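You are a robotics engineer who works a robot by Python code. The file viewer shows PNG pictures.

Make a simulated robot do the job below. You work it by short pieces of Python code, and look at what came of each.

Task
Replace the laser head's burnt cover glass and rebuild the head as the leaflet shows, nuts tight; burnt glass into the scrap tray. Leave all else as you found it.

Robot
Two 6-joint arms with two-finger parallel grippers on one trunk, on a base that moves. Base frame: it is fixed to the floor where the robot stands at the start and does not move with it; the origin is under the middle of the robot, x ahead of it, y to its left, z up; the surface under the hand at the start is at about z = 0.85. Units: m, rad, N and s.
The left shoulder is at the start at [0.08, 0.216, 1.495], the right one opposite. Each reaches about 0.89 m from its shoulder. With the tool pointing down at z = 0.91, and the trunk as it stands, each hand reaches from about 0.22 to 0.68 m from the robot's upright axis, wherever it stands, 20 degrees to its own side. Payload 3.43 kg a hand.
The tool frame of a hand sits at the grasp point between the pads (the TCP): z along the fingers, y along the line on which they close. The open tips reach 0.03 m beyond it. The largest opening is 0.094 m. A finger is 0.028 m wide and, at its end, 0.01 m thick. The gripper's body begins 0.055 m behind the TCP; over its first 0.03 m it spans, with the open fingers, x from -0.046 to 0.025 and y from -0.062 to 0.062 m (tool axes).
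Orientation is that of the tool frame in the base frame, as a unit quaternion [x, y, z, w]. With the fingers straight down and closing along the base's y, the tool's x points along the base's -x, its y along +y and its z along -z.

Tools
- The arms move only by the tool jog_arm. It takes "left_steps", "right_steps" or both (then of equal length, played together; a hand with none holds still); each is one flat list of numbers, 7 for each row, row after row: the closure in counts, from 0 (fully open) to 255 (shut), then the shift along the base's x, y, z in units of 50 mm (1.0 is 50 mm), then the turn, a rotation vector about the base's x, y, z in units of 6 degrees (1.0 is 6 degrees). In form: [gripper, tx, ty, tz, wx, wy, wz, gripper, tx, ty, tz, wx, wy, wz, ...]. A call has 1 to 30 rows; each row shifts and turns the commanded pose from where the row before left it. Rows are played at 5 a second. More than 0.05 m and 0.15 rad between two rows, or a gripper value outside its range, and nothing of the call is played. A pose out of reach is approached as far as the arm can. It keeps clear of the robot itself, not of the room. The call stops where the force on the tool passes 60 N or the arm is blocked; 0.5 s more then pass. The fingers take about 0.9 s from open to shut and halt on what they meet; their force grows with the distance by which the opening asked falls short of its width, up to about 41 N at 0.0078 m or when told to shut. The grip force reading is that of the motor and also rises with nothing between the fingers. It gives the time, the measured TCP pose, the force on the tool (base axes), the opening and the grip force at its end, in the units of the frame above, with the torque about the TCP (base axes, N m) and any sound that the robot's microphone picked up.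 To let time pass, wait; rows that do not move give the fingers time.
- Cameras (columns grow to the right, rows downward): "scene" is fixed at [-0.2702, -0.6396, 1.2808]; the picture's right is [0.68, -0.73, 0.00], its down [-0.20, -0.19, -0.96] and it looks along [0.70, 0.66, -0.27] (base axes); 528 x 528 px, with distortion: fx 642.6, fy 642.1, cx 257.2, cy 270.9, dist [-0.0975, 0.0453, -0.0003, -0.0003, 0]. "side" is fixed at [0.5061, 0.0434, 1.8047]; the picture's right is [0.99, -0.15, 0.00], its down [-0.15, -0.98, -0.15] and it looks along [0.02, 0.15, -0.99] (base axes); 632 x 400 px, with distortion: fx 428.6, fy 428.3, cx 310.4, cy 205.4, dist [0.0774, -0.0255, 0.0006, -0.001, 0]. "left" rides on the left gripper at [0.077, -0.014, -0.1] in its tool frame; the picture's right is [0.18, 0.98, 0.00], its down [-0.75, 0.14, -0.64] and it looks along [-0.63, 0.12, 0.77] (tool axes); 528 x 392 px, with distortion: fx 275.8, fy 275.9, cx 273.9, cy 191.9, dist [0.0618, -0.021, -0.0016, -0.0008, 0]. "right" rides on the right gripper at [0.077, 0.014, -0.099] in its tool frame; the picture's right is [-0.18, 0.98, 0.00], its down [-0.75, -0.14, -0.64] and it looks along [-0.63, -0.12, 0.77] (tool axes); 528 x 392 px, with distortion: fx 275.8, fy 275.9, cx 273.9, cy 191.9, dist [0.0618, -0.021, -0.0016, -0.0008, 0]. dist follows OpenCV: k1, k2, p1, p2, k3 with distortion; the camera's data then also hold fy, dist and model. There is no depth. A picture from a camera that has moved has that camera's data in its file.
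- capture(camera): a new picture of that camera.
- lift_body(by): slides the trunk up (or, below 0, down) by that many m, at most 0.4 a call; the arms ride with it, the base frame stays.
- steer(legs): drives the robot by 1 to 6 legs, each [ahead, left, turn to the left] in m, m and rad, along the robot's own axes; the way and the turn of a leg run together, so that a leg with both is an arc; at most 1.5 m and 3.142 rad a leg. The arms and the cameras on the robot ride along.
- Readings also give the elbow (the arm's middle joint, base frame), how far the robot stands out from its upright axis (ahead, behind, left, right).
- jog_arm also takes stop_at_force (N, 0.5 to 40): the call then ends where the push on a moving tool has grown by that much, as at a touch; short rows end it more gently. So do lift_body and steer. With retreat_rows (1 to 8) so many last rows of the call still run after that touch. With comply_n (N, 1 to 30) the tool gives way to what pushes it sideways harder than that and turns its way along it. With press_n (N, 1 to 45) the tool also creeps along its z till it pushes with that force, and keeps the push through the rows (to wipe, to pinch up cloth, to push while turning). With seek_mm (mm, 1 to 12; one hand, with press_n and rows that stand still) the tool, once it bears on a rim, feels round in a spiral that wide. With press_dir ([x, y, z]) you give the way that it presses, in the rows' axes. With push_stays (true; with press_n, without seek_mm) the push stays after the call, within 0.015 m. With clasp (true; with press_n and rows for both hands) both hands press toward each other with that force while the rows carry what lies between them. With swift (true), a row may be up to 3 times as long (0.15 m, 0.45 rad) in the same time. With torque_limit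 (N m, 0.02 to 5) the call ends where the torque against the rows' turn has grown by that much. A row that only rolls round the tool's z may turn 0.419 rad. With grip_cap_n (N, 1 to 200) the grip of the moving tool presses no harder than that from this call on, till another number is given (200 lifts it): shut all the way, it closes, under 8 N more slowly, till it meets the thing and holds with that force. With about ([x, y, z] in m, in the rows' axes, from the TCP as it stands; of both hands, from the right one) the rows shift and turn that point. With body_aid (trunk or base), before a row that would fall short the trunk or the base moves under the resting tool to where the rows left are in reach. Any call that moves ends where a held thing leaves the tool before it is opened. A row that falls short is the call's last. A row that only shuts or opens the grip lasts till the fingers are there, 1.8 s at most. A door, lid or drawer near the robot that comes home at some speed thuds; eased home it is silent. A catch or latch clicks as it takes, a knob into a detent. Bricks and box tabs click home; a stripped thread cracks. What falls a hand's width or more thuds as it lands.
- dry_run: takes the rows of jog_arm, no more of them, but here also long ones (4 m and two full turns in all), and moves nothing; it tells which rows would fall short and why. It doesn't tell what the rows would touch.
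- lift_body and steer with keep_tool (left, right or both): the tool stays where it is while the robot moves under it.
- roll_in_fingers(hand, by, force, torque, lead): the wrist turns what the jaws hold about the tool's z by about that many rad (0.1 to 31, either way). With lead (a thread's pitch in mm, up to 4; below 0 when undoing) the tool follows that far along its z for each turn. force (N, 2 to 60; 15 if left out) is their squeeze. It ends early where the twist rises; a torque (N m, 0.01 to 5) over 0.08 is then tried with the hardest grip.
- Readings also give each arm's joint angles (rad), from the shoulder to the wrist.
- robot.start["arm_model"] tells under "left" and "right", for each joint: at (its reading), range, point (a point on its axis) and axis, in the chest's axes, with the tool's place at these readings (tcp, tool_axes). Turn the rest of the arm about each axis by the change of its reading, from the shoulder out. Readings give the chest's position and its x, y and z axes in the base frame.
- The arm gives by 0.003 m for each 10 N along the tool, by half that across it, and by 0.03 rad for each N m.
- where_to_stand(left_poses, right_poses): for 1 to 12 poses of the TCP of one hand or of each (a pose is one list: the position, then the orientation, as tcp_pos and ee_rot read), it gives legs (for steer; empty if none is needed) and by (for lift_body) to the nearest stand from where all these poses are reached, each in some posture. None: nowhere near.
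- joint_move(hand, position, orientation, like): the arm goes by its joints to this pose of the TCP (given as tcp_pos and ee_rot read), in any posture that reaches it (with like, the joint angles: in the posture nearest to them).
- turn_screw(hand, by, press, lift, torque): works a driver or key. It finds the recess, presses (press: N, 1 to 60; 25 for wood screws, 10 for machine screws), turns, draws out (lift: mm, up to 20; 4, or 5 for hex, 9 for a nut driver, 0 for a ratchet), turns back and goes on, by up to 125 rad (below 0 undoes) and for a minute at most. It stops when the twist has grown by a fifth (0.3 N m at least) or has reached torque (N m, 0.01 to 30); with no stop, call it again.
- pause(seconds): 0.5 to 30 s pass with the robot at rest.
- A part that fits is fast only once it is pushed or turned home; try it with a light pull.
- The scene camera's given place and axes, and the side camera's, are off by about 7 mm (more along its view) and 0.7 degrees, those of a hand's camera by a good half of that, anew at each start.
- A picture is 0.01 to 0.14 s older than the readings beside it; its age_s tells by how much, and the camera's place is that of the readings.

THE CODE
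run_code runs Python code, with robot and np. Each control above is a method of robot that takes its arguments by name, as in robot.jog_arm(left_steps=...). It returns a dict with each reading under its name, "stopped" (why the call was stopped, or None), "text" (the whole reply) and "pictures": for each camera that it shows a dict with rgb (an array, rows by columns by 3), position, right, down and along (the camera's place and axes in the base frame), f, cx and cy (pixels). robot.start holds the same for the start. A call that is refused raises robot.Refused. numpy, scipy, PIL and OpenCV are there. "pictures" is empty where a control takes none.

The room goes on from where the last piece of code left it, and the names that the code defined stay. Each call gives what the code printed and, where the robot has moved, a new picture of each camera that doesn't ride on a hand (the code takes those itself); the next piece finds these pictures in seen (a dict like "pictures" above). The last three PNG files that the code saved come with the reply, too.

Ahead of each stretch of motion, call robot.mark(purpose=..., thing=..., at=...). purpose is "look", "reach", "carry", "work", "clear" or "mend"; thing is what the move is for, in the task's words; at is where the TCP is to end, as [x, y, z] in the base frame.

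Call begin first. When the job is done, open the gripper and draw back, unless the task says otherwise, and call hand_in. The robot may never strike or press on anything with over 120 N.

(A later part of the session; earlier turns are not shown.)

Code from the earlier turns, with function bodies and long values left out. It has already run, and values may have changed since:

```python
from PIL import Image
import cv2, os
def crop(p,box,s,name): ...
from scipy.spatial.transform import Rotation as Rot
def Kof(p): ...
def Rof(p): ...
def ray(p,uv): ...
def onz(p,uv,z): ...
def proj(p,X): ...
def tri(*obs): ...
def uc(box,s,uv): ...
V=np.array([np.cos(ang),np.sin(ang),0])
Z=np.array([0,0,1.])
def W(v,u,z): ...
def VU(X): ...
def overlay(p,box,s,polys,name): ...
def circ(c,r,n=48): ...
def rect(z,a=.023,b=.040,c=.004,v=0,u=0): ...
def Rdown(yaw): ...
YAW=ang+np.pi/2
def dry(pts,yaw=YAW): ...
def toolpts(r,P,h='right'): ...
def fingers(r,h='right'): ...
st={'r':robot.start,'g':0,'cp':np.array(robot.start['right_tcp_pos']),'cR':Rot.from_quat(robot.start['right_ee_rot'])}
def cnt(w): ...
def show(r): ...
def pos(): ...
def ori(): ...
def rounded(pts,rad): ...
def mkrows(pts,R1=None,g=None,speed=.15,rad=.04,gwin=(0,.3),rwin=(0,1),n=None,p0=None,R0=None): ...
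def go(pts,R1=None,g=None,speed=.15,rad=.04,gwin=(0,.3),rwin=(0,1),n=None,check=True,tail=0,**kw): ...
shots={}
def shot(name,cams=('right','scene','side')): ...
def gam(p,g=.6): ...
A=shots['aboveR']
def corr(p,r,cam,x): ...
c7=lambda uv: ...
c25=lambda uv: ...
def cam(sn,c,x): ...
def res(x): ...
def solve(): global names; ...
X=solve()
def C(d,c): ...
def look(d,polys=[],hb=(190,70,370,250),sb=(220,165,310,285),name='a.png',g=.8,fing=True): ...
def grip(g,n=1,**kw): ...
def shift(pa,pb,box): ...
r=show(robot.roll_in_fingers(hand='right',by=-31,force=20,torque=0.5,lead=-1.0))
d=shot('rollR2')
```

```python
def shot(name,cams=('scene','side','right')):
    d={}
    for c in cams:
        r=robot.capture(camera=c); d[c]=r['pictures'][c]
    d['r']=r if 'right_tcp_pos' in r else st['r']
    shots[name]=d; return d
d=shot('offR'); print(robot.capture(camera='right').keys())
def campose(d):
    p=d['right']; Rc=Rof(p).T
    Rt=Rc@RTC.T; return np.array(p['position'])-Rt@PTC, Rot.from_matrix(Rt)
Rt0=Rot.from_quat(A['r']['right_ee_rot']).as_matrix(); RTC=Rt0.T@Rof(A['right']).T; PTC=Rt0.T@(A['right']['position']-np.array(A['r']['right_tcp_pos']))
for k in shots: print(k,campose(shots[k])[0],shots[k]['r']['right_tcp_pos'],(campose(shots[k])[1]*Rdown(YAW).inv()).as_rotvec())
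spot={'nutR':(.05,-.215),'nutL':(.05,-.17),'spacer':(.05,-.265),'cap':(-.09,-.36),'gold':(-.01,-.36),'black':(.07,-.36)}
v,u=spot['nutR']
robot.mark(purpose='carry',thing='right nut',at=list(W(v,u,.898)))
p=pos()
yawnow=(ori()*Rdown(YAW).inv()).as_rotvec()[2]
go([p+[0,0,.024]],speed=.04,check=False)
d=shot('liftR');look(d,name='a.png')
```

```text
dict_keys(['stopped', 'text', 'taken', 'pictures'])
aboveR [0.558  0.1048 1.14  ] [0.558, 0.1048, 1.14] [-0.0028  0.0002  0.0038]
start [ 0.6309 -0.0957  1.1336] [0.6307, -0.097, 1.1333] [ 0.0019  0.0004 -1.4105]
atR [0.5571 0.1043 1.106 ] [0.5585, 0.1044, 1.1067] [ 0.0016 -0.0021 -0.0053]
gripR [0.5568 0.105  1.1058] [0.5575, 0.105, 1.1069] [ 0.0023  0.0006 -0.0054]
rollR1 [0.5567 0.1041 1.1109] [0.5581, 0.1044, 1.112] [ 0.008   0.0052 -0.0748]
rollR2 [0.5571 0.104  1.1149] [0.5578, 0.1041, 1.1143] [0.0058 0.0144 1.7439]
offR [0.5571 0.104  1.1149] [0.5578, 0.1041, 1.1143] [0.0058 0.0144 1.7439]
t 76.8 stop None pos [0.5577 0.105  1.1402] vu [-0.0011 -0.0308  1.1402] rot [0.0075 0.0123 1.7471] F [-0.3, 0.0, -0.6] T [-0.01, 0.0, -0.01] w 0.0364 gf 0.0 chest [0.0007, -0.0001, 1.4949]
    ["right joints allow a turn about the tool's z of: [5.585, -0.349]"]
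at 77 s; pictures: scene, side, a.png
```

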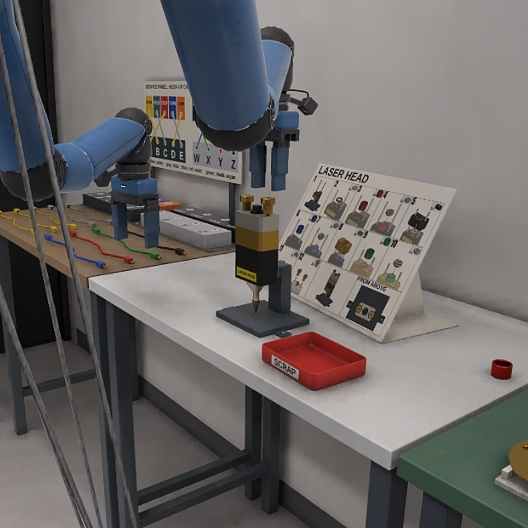

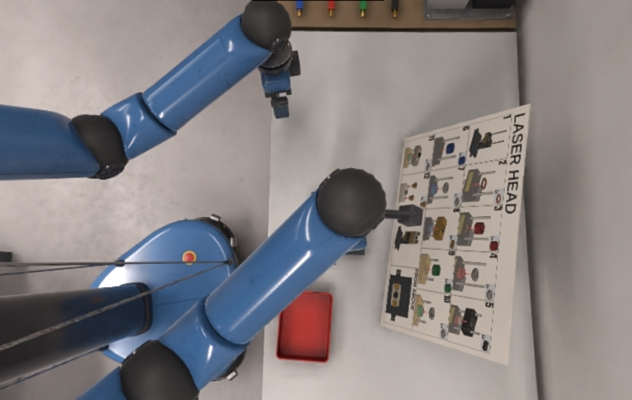

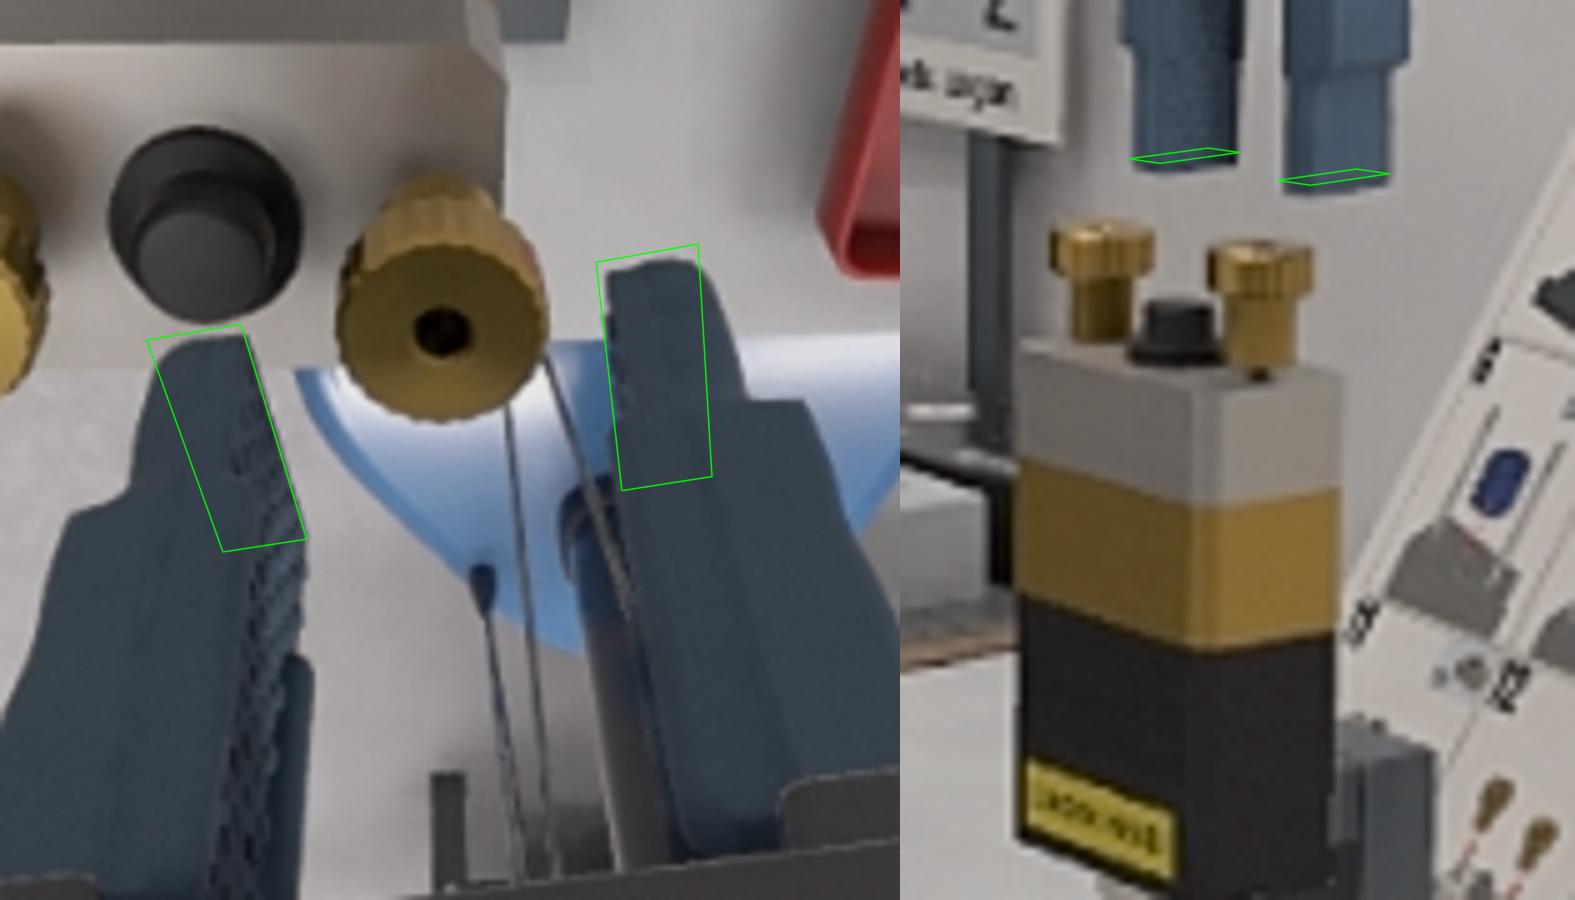

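```python
def pos():
    return np.array(st.get('p',st['r']['right_tcp_pos']),float)
def ori(): return st.get('R',Rot.from_quat(st['r']['right_ee_rot']))
_show=show
def show(r):
    st.pop('p',None); st.pop('R',None); return _show(r)
_shot=shot
def shot(name):
    d=_shot(name); p,R=campose(d); r=st['r']
    d['p']=st['p']=(p+np.array(r['right_tcp_pos']))/2
    d['R']=st['R']=Rot.from_quat([R.as_quat(),r['right_ee_rot']]).mean()
    print('  fused',name,d['p'],VU(d['p']),(d['R']*Rdown(YAW).inv()).as_rotvec()); return d
def roll(**kw):
    r=show(robot.roll_in_fingers(hand='right',**kw)); st['g']=255 if r['right_grip_force']>5 else cnt(r['right_width']); return r
shot('liftR')
NR=np.array([.5575,.1046,0])
robot.mark(purpose='mend',thing='right nut',at=list(NR+1.110*Z))
go([NR+1.110*Z],Rdown(YAW),g=cnt(.036),rwin=(0,.85),n=22)
d=shot('atR2');look(d,name='a.png')
r=grip(255,grip_cap_n=20)
d=shot('gripR2');look(d,name='b.png')
robot.mark(purpose='carry',thing='right nut',at=list(W(*spot['nutR'],.898)))
go([pos()+[0,0,.028]],g=255,speed=.04,check=False)
d=shot('liftR2');look(d,name='c.png')
```

```text
fused liftR [0.5571 0.1044 1.1398] [-0.0016 -0.0315  1.1398] [0.0074 0.0133 1.7457]
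t 81.3 stop None pos [0.5582 0.1033 1.1096] vu [-0.0004 -0.0324  1.1096] rot [-0.0011  0.0043 -0.0006] F [-0.1, -0.6, -0.2] T [-0.02, 0.0, 0.02] w 0.0364 gf 0.1 chest [0.0007, -0.0002, 1.4949]
    ["right joints allow a turn about the tool's z of: [3.84, -2.094]"]
  fused atR2 [0.5572 0.1031 1.1092] [-0.0013 -0.0327  1.1092] [-0.0023  0.0061 -0.0018]
t 82.5 stop None pos [0.5579 0.1035 1.1099] vu [-0.0007 -0.0322  1.1099] rot [-0.0024  0.0059 -0.0019] F [-0.6, 0.1, 0.3] T [0.01, 0.01, 0.01] w 0.025 gf 20.3 chest [0.0003, -0.0003, 1.495]
    ["right joints allow a turn about the tool's z of: [3.84, -2.094]"]
  fused gripR2 [0.5569 0.1033 1.1095] [-0.0017 -0.0326  1.1095] [-0.0032  0.007  -0.0028]
t 83.7 stop None pos [0.5581 0.1036 1.1364] vu [-0.0005 -0.0321  1.1364] rot [-0.0024  0.0059 -0.0019] F [-1.2, -0.3, -0.3] T [0.01, 0.04, 0.02] w 0.0249 gf 19.6 chest [0.0004, 0.001, 1.4945]
    ["right joints allow a turn about the tool's z of: [3.84, -2.094]"]
  fused liftR2 [0.5577 0.1037 1.137 ] [-0.001  -0.0321  1.137 ] [-0.0015  0.007  -0.0032]
at 84 s; pictures: scene, side, a.png, b.png, c.png
```

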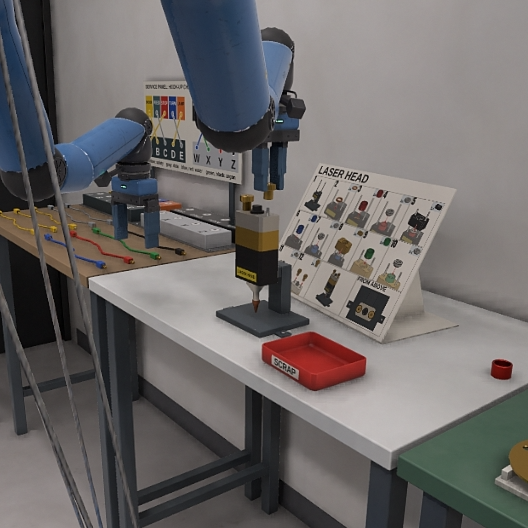

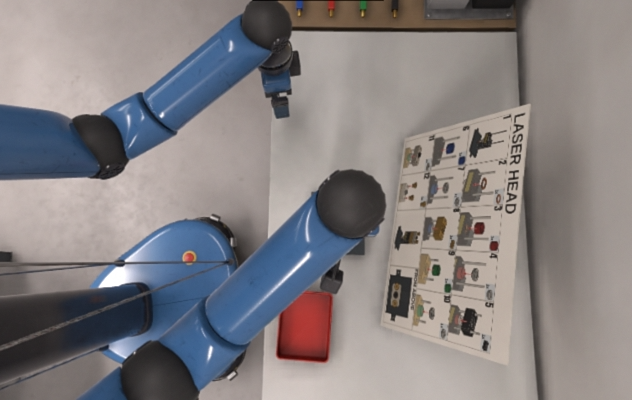

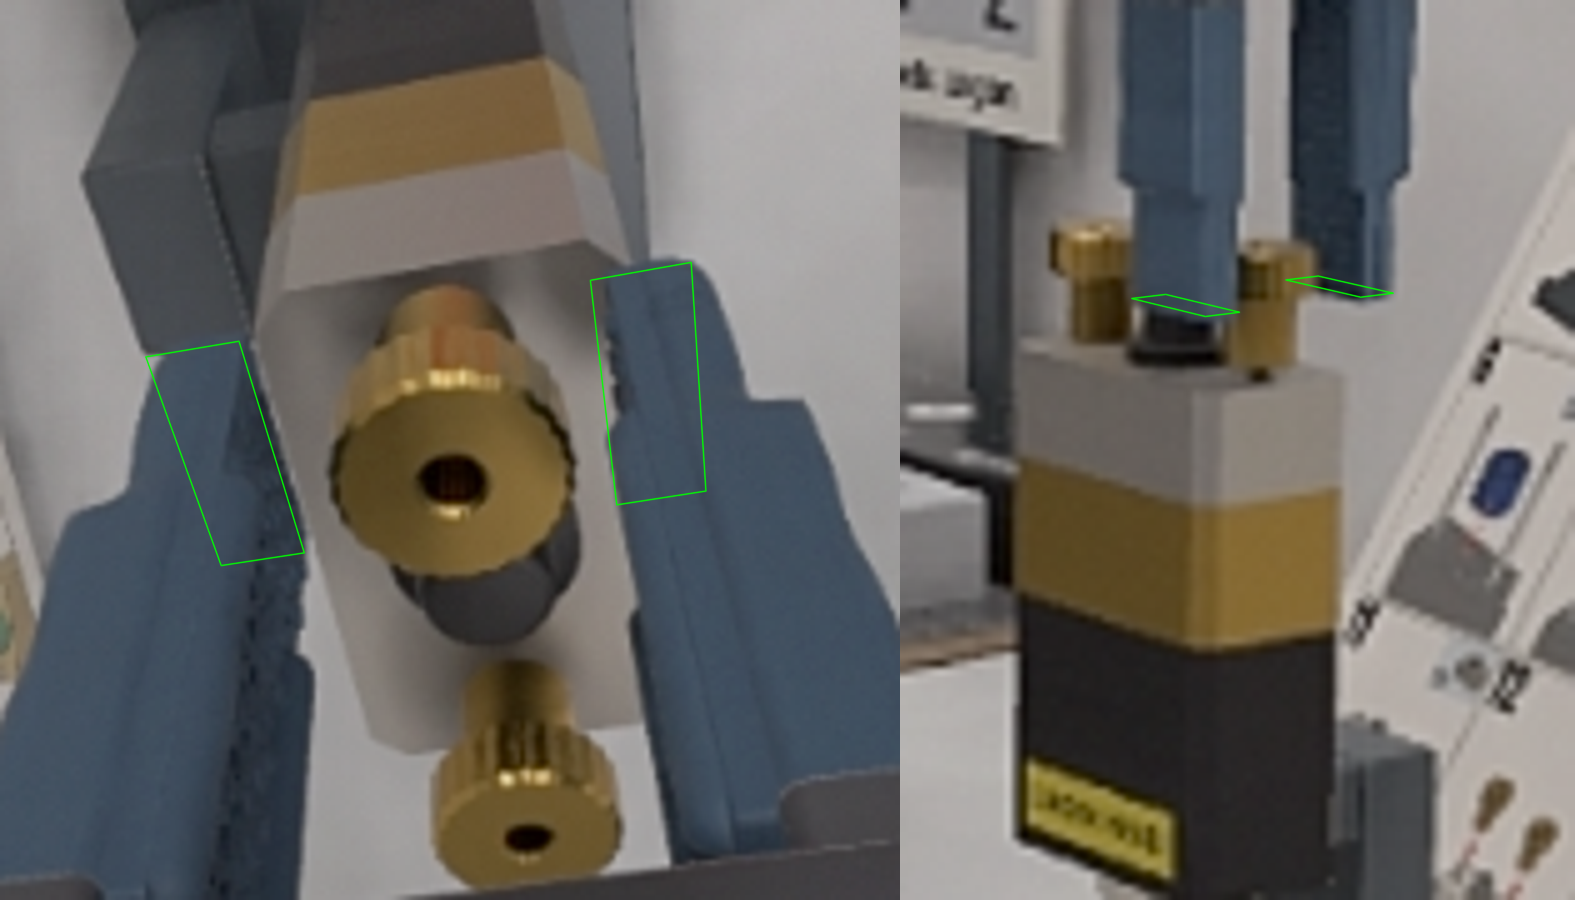

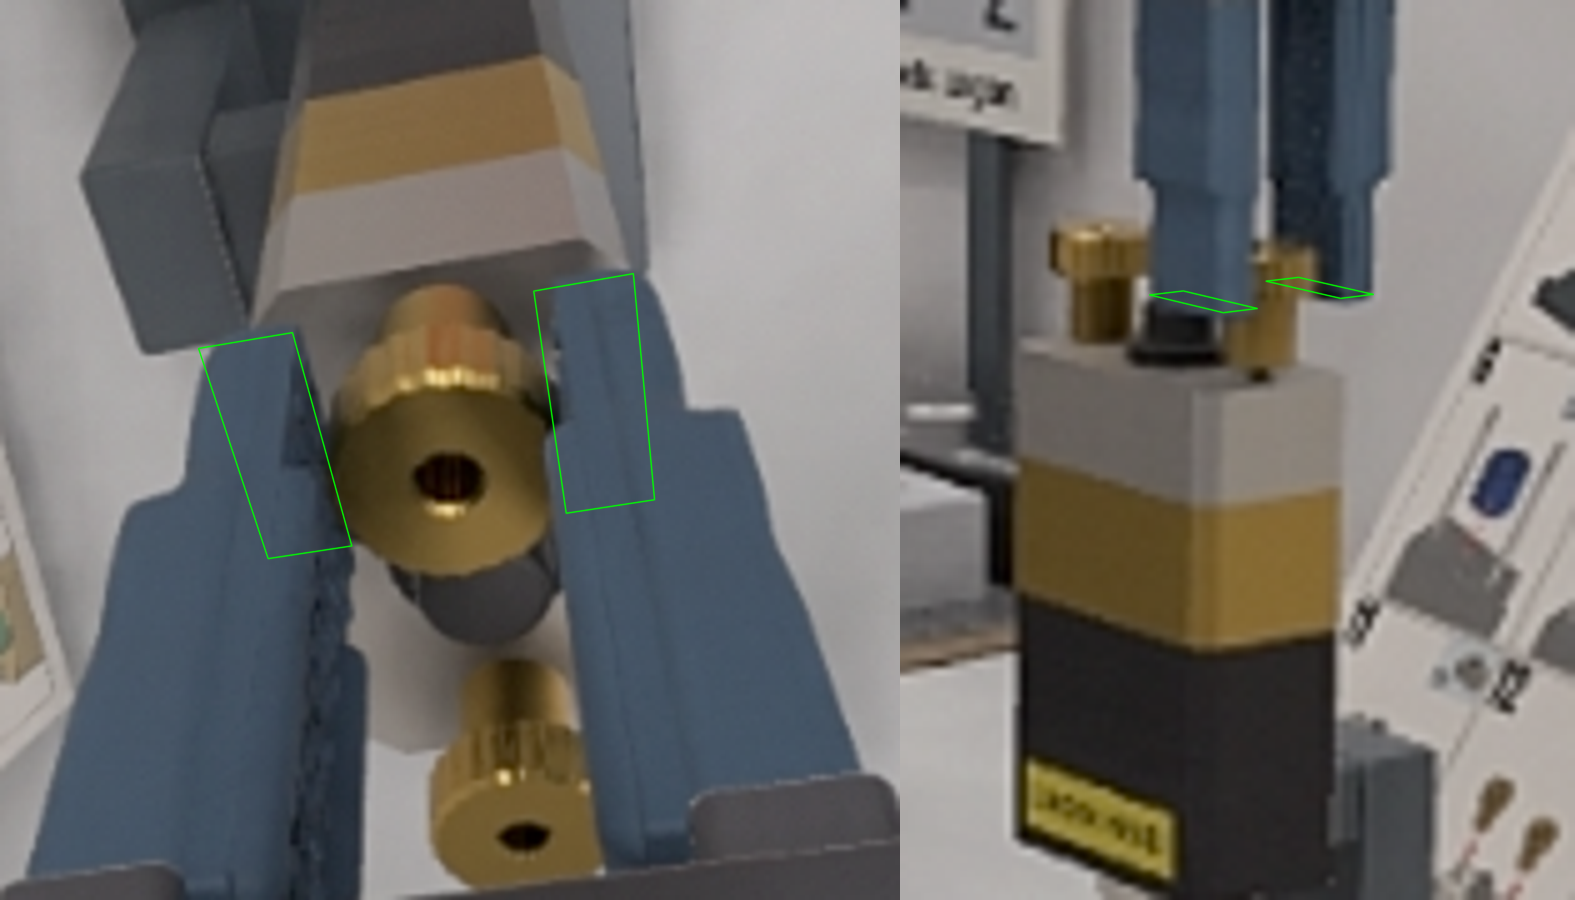

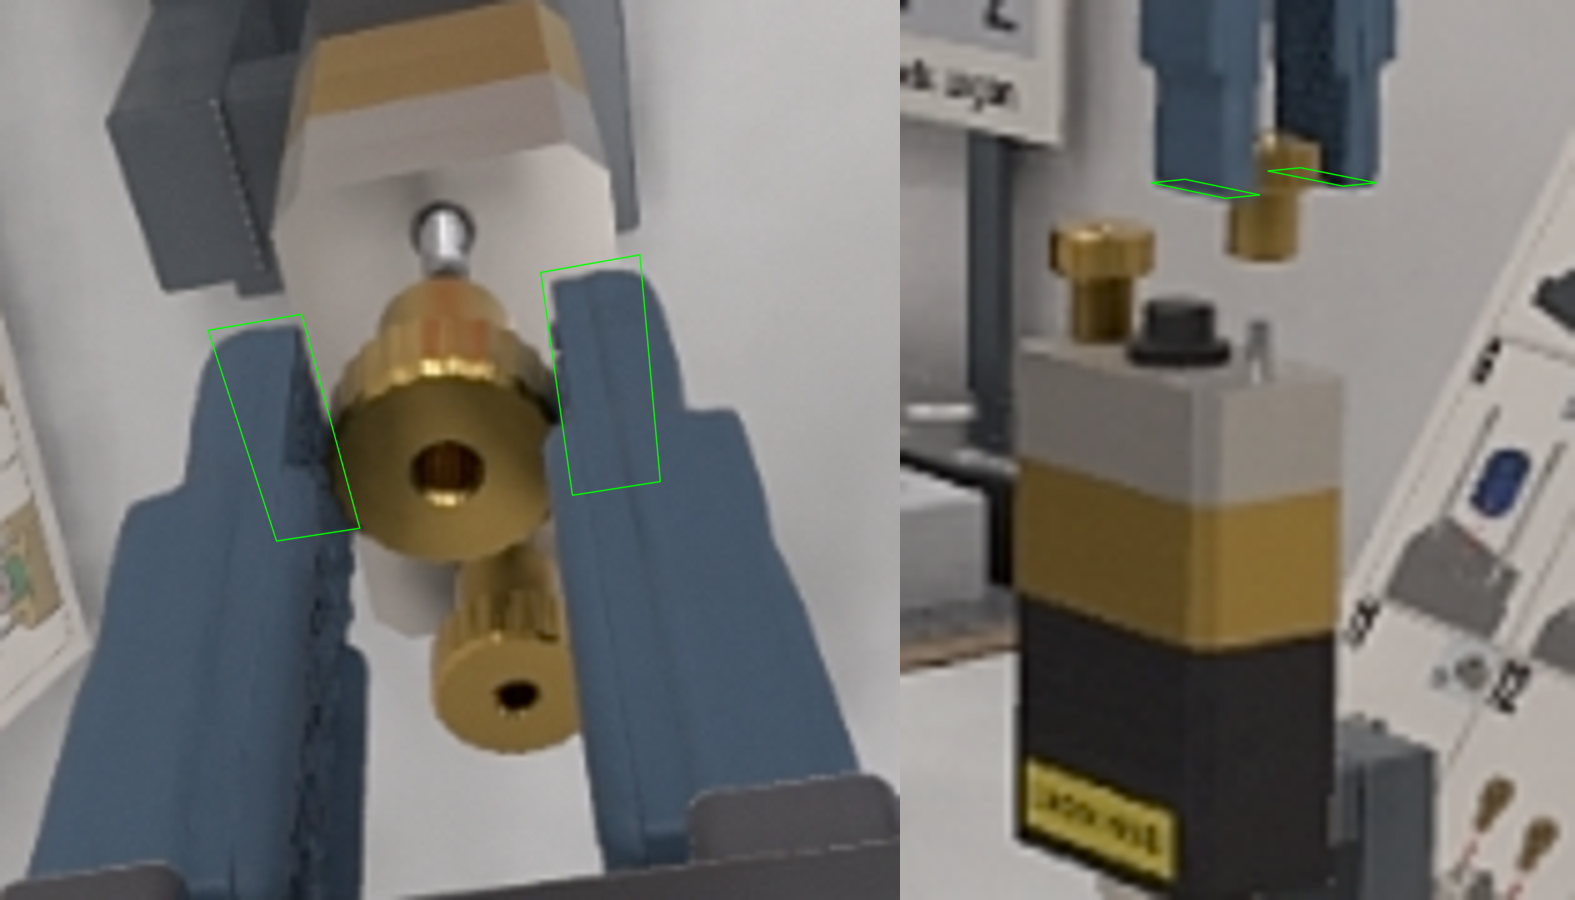

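```python
v,u=spot['nutR']
robot.mark(purpose='carry',thing='right nut',at=list(W(v,u,.898)))
go([W(.035,-.13,1.125),W(v,u,1.0),W(v,u,.908)],Rdown(YAW),g=255,speed=.15,rad=.08)
def touch(dz,f=3,step=.002,**kw):
    n=int(np.ceil(abs(dz)/step)); 
    return show(robot.jog_arm(right_steps=[st['g'],0,0,dz/n/.05,0,0,0]*n,stop_at_force=f,**kw))
touch(-.014,3)
d=shot('setR');look(d,sb=(330,290,420,410),name='a.png')
```

```text
t 86.7 stop None pos [ 0.5783 -0.085   0.9085] vu [ 0.0499 -0.215   0.9085] rot [ 0.0026 -0.003   0.001 ] F [0.0, -0.1, 0.2] T [-0.01, 0.03, -0.02] w 0.0249 gf 19.4 chest [0.0002, 0.0004, 1.494]
    ["right joints allow a turn about the tool's z of: [4.014, -1.745]"]
t 88.7 stop stopped in row 7 (right hand): the force on the tool changed by as much as was asked; the commanded pose now lies on the row's line, as far along as the tool got pos [ 0.5786 -0.0852  0.8958] vu [ 0.0502 -0.2151  0.8958] rot [ 0.0013 -0.0015  0.001 ] F [-0.2, -0.2, -0.6] T [0.03, 0.01, 0.02] w 0.0249 gf 20.3 chest [0.002, 0.0003, 1.4939]
    ["right joints allow a turn about the tool's z of: [4.014, -1.745]", "stopped in row 7 (right hand): the force on the tool changed by as much as was asked; the commanded pose now lies on the row's line, as far along as the tool got"]
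  fused setR [ 0.5785 -0.0849  0.8965] [ 0.0501 -0.2148  0.8965] [ 0.0017  0.0002 -0.0009]
at 89 s; pictures: scene, side, a.png
```

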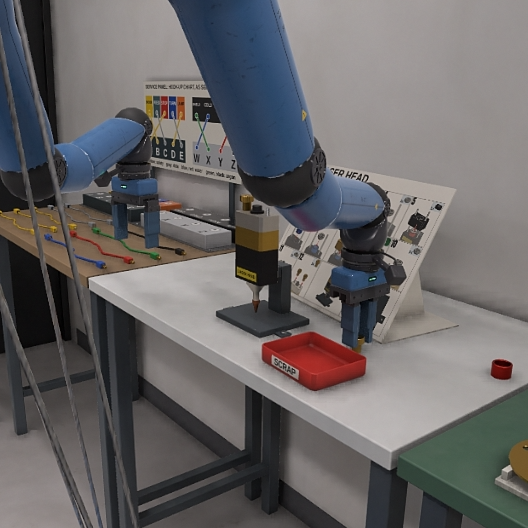

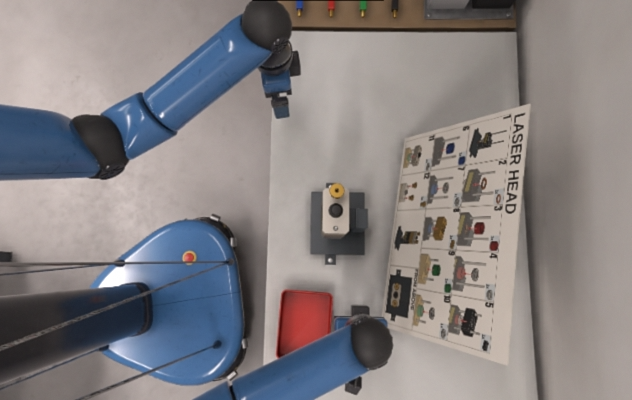

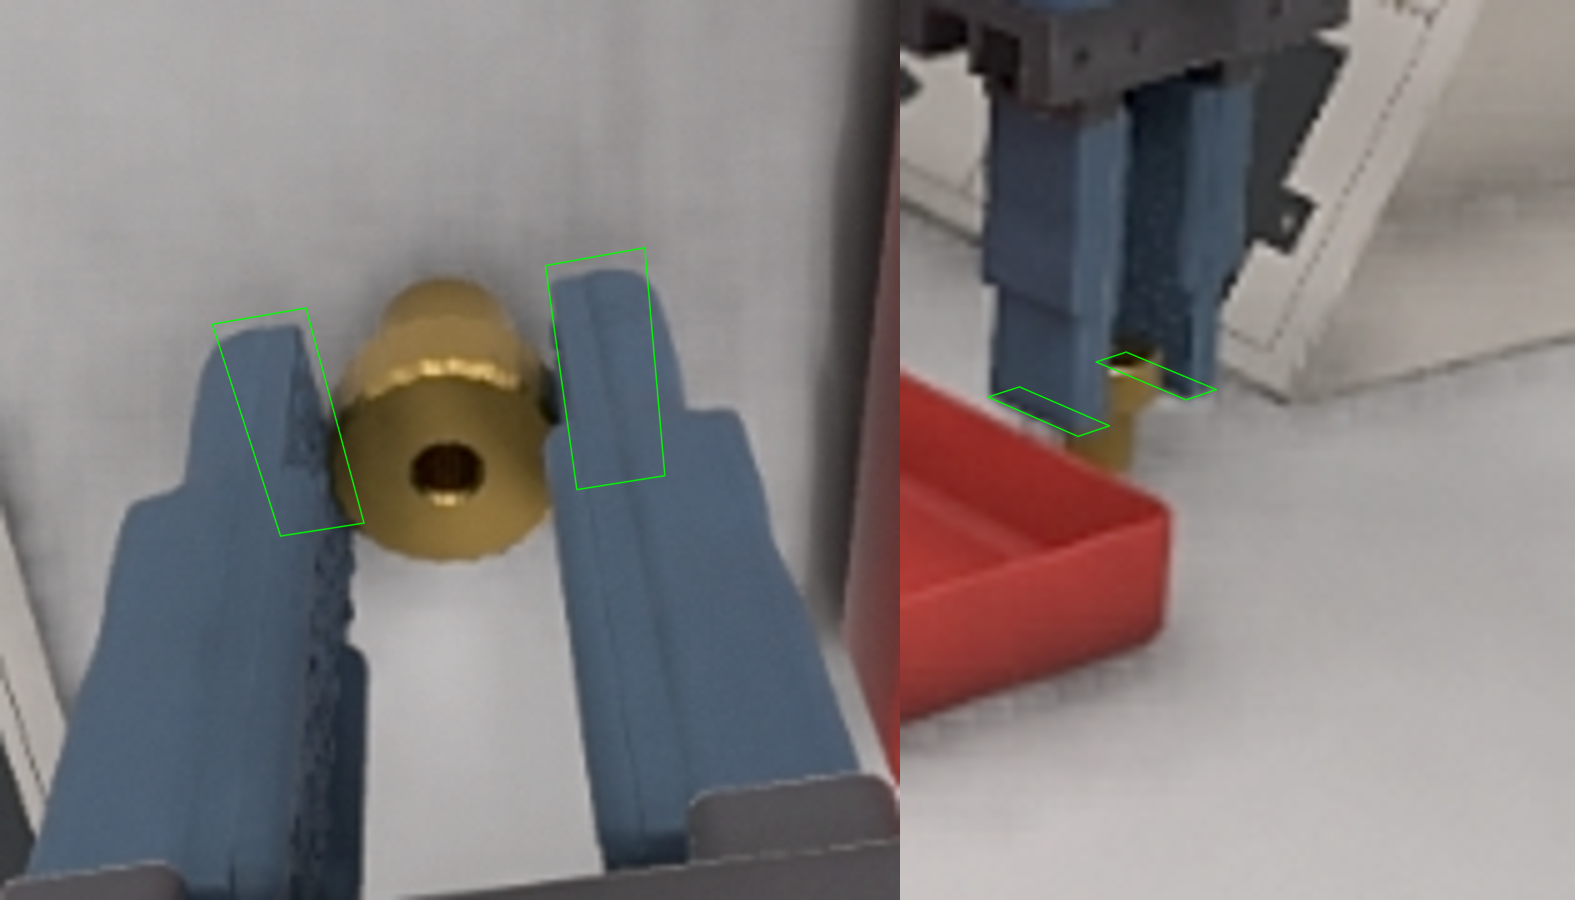

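```python
robot.mark(purpose='clear',thing='right nut',at=list(W(v,u,.95)))
grip(cnt(.040))
d=shot('relR');look(d,sb=(330,290,420,410),name='a.png')
NL=np.array([.5677,.1656,0])
robot.mark(purpose='reach',thing='left nut',at=list(NL+1.1065*Z))
go([W(v,u,1.02),W(.035,-.13,1.145),NL+1.15*Z,NL+1.1065*Z],Rdown(YAW),speed=.15,rad=[.08,.08,.018])
d=shot('atL');look(d,name='b.png')
```

```text
t 89.5 stop None pos [ 0.5789 -0.0851  0.8954] vu [ 0.0505 -0.215   0.8954] rot [ 0.0013 -0.0015  0.001 ] F [-0.3, -0.2, -0.4] T [0.0, 0.03, -0.02] w 0.04 gf 0.0 chest [0.0016, 0.0003, 1.4939]
    ["right joints allow a turn about the tool's z of: [4.014, -1.745]"]
  fused relR [ 0.5788 -0.0848  0.8961] [ 0.0503 -0.2147  0.8961] [ 0.0016  0.     -0.0009]
Traceback (most recent call last):
  File "code15", line 7, in <module>
    go([W(v,u,1.02),W(.035,-.13,1.145),NL+1.15*Z,NL+1.1065*Z],Rdown(YAW),speed=.15,rad=[.08,.08,.018])
    ~~^^^^^^^^^^^^^^^^^^^^^^^^^^^^^^^^^^^^^^^^^^^^^^^^^^^^^^^^^^^^^^^^^^^^^^^^^^^^^^^^^^^^^^^^^^^^^^^^
  File "code6", line 40, in go
    if 'would fall short' in t: raise Exception(t)
                                ^^^^^^^^^^^^^^^^^^
Exception: right hand would fall short: row 9 (row 9: joint 5 at its end (1 is at the shoulder); short by 0.033 m and 0.0 rad; another posture of the arm reaches the last pose; with body_aid the robot looks for a place from which the rows are in reach)
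at 90 s; pictures: scene, side, a.png
```

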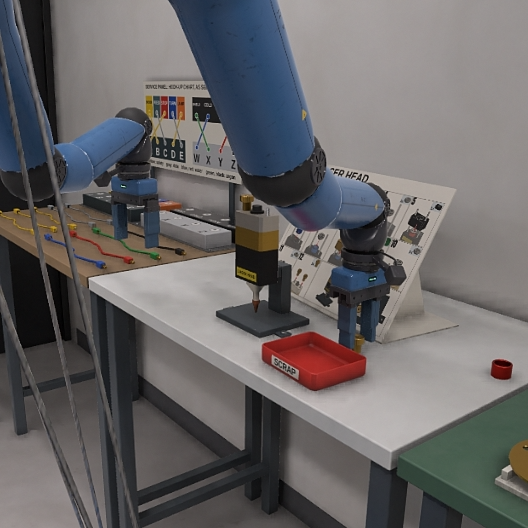

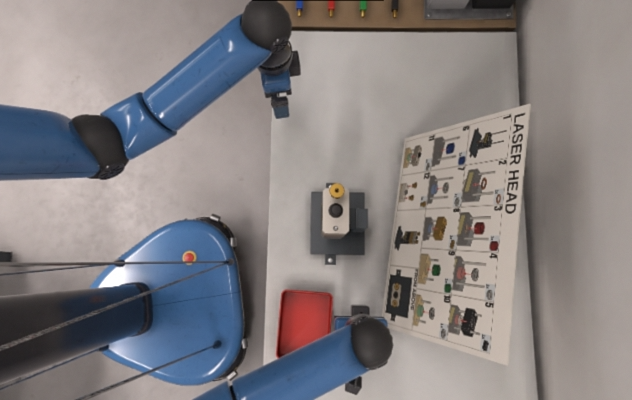

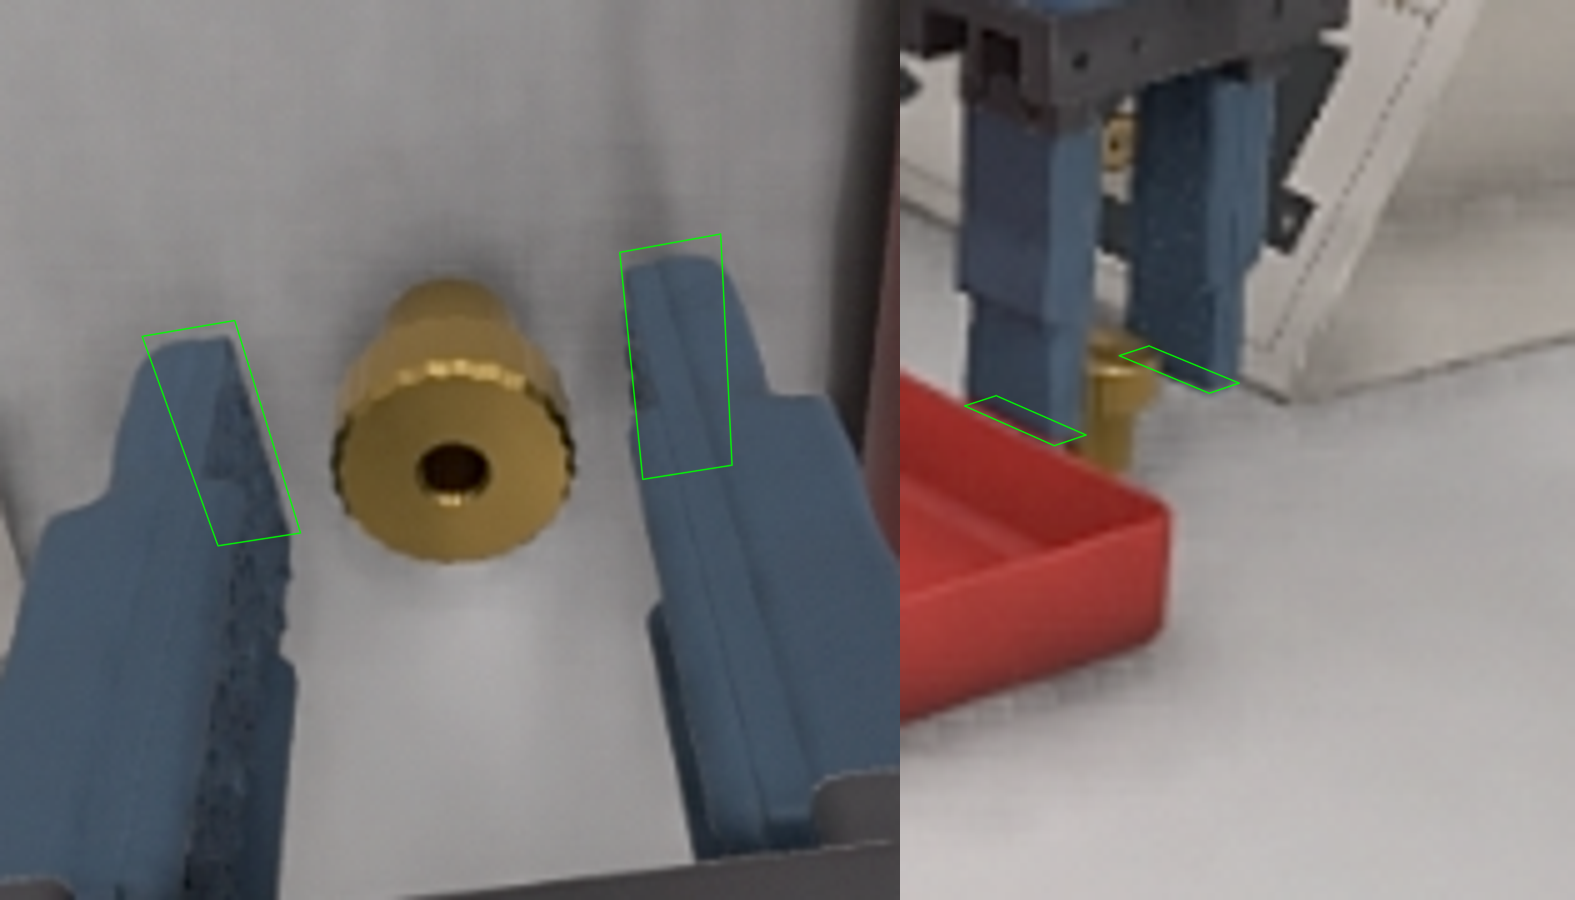

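```python
go([W(v,u,1.0),W(.055,-.11,1.14),NL+1.15*Z,NL+1.1065*Z],Rdown(YAW),speed=.15,rad=[.08,.08,.018])
d=shot('atL');look(d,name='b.png')
```

```text
t 93.1 stop None pos [0.5667 0.166  1.1045] vu [-0.0021  0.0309  1.1045] rot [ 0.0011 -0.0043  0.001 ] F [0.4, 0.1, -0.7] T [-0.01, -0.01, 0.05] w 0.04 gf 0.1 chest [0.0011, 0.0007, 1.4954]
    ["right joints allow a turn about the tool's z of: [3.665, -2.269]"]
  fused atL [0.5668 0.1652 1.1055] [-0.0019  0.0301  1.1055] [-0.0003 -0.0028 -0.0001]
at 93 s; pictures: scene, side, b.png
```

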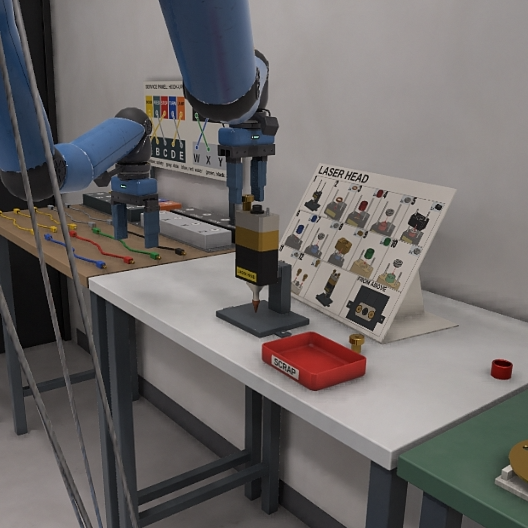

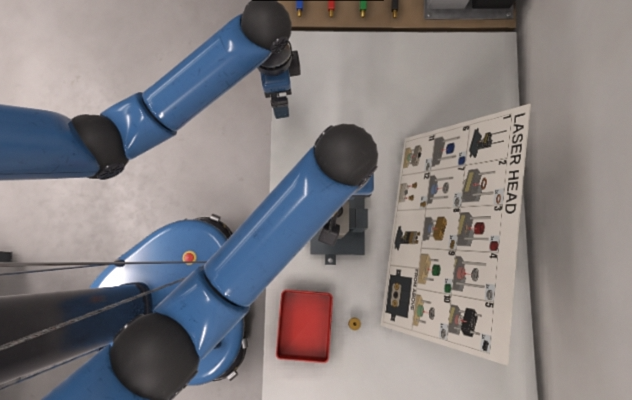

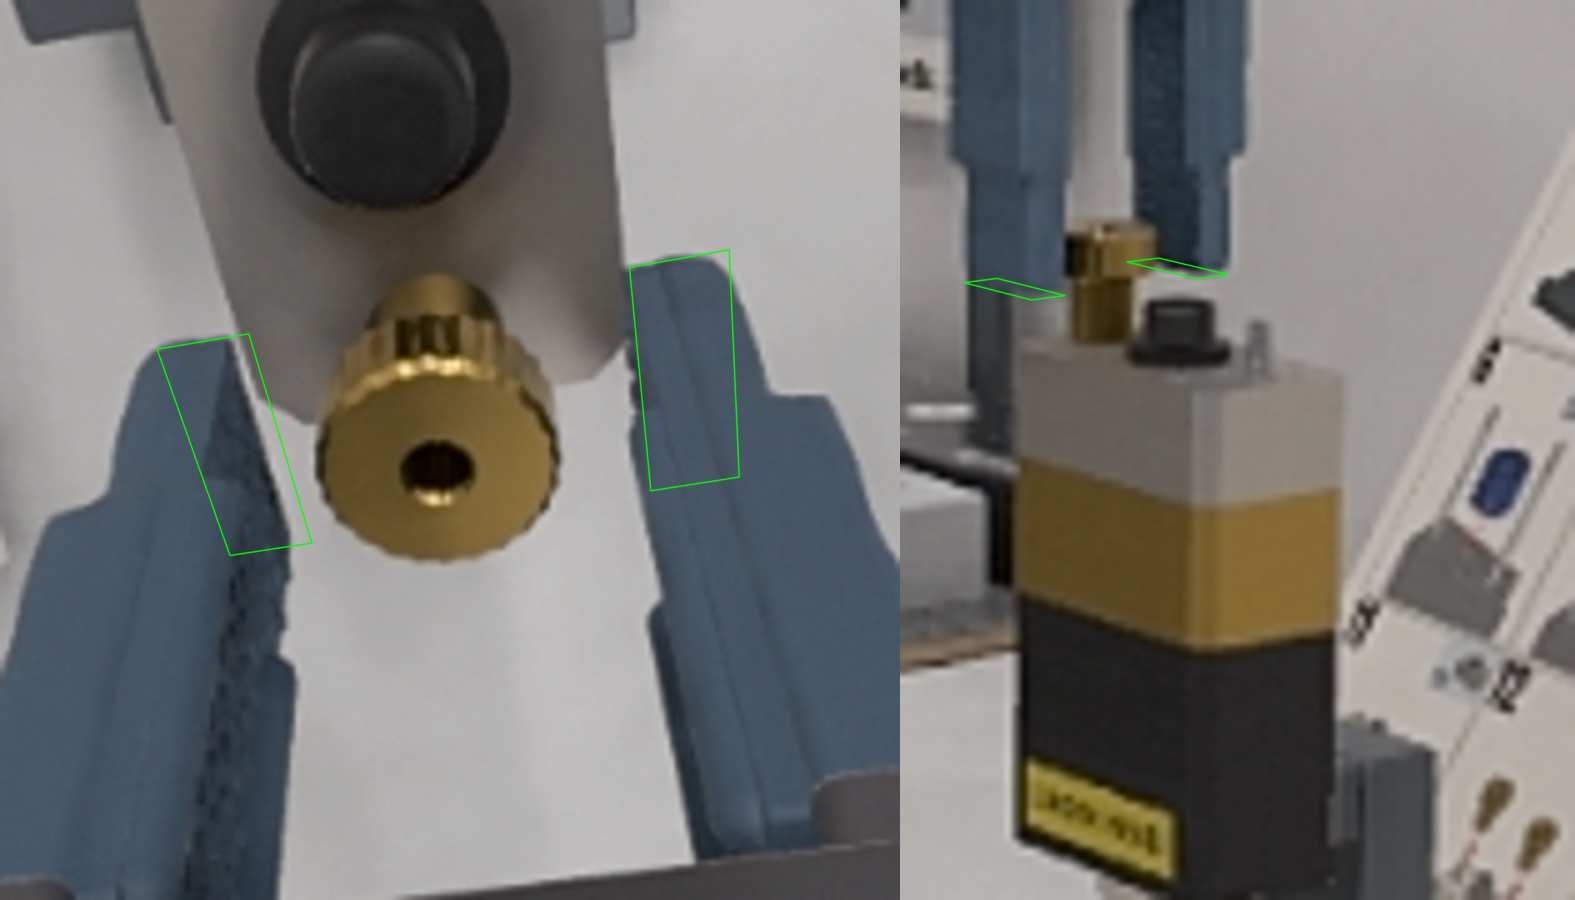

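```python
robot.mark(purpose='work',thing='left nut',at=list(NL+1.114*Z))
go([pos()+.001*V+.001*Z],g=255,n=2,check=False,tail=3,grip_cap_n=25)
d=shot('gripL');look(d,name='a.png')
r=roll(by=-31,force=25,torque=1.0,lead=-1.0)
d=shot('offL');look(d,name='b.png')
```

```text
t 95.1 stop None pos [0.5667 0.1665 1.1097] vu [-0.0022  0.0314  1.1097] rot [ 0.0026 -0.003   0.001 ] F [-0.8, -0.3, 0.9] T [0.04, -0.01, 0.0] w 0.0249 gf 23.5 chest [0.0009, 0.0004, 1.4954]
    ["right joints allow a turn about the tool's z of: [3.665, -2.269]"]
  fused gripL [0.5669 0.1663 1.1086] [-0.002   0.0312  1.1086] [ 0.0019 -0.0026  0.    ]
t 157.7 stop None pos [0.5675 0.1652 1.1122] vu [-0.0012  0.0302  1.1122] rot [0.012  0.004  1.9414] F [-0.5, 0.6, 0.0] T [0.0, -0.03, -0.04] w 0.0391 gf 0.1 chest [0.0013, 0.0006, 1.4954]
    ['fingers rolled: -23.911', 'strokes: 9']
  fused offL [0.5668 0.1646 1.1121] [-0.0018  0.0295  1.1121] [0.0101 0.0061 1.9415]
at 158 s; pictures: scene, side, a.png, b.png
```

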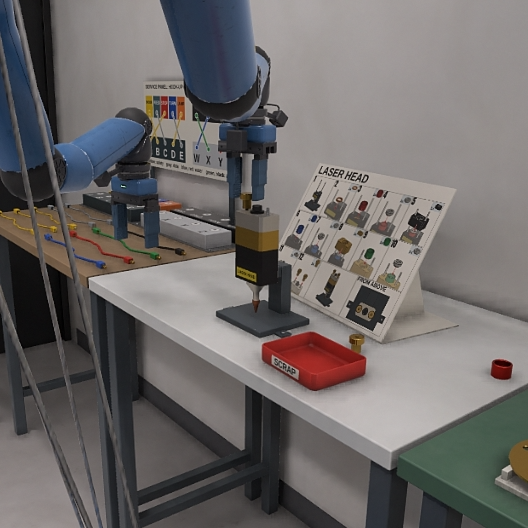

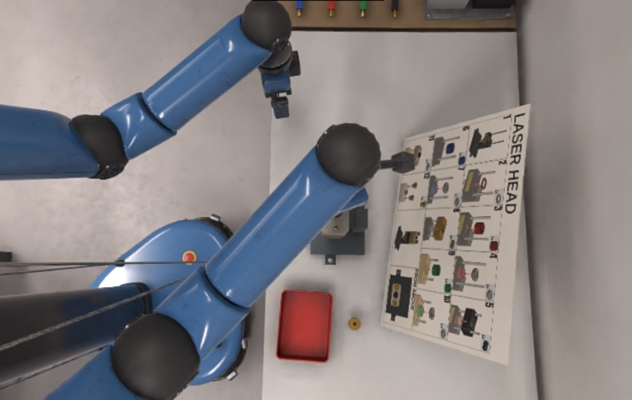

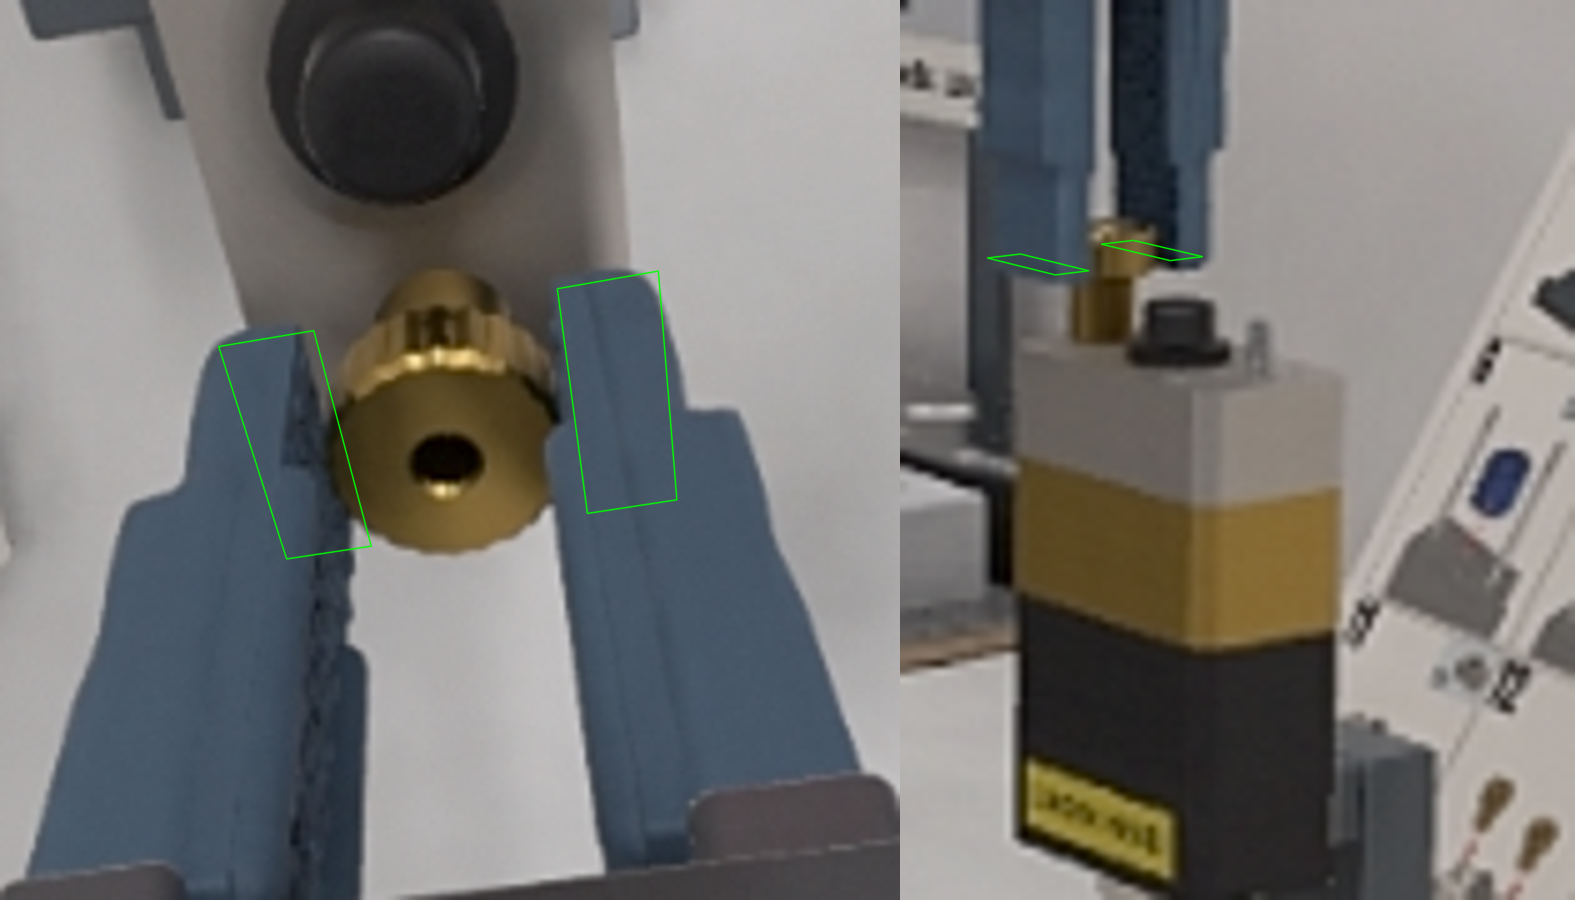

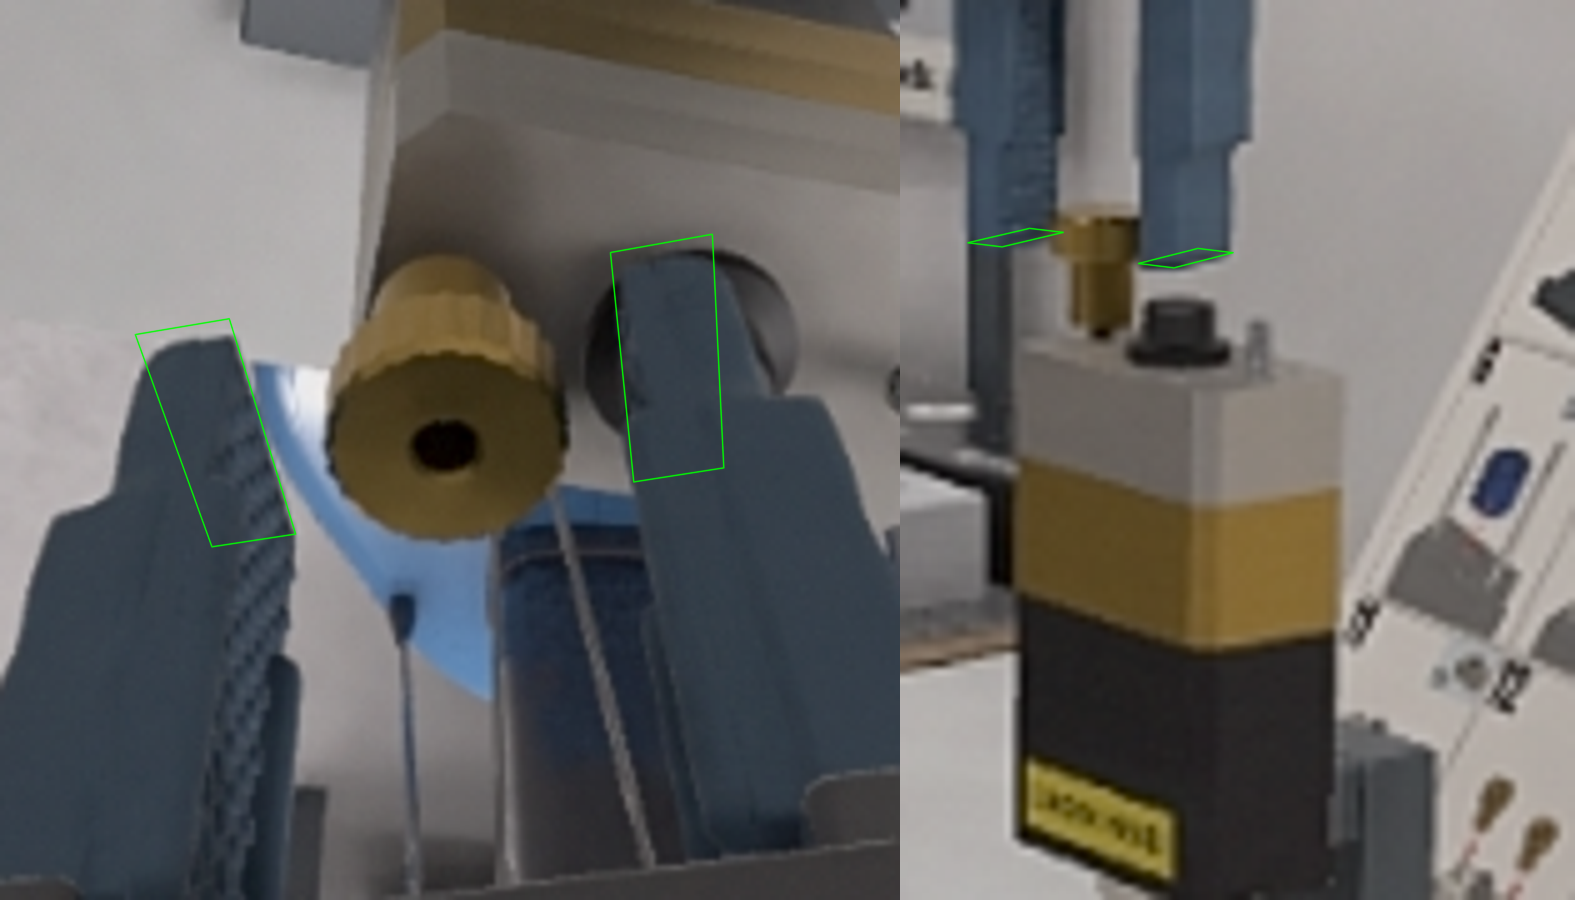

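```python
robot.mark(purpose='work',thing='left nut',at=list(NL+1.114*Z))
go([pos()-.002*Z],Rdown(YAW),n=20,check=False)
d=shot('atL2');look(d,name='a.png')
r=roll(by=-10,force=25,torque=0.5,lead=-0.8)
d=shot('offL2');look(d,name='b.png')
```

```text
t 162.0 stop None pos [0.5651 0.1634 1.1102] vu [-0.0033  0.028   1.1102] rot [-0.0033 -0.0054  0.0038] F [-0.4, -0.2, 0.7] T [0.03, -0.01, 0.0] w 0.0391 gf 0.0 chest [0.0012, 0.0005, 1.4954]
    ["right joints allow a turn about the tool's z of: [3.665, -2.269]"]
  fused atL2 [0.5656 0.1642 1.1101] [-0.0029  0.0289  1.1101] [-0.0033 -0.0039  0.0027]
t 168.3 stop it has come off its thread and is still held pos [0.5683 0.1643 1.1146] vu [-0.0003  0.0294  1.1146] rot [-0.0066  0.0005  1.9213] F [-0.2, 0.5, -0.1] T [-0.01, -0.01, 0.0] w 0.0247 gf 24.0 chest [0.0013, 0.0005, 1.4954]
    ['fingers rolled: -1.92', 'strokes: 2', 'stopped: it has come off its thread and is still held']
  fused offL2 [0.5684 0.1648 1.1154] [-0.0003  0.03    1.1154] [-0.0067  0.0023  1.9218]
at 168 s; pictures: scene, side, a.png, b.png
```

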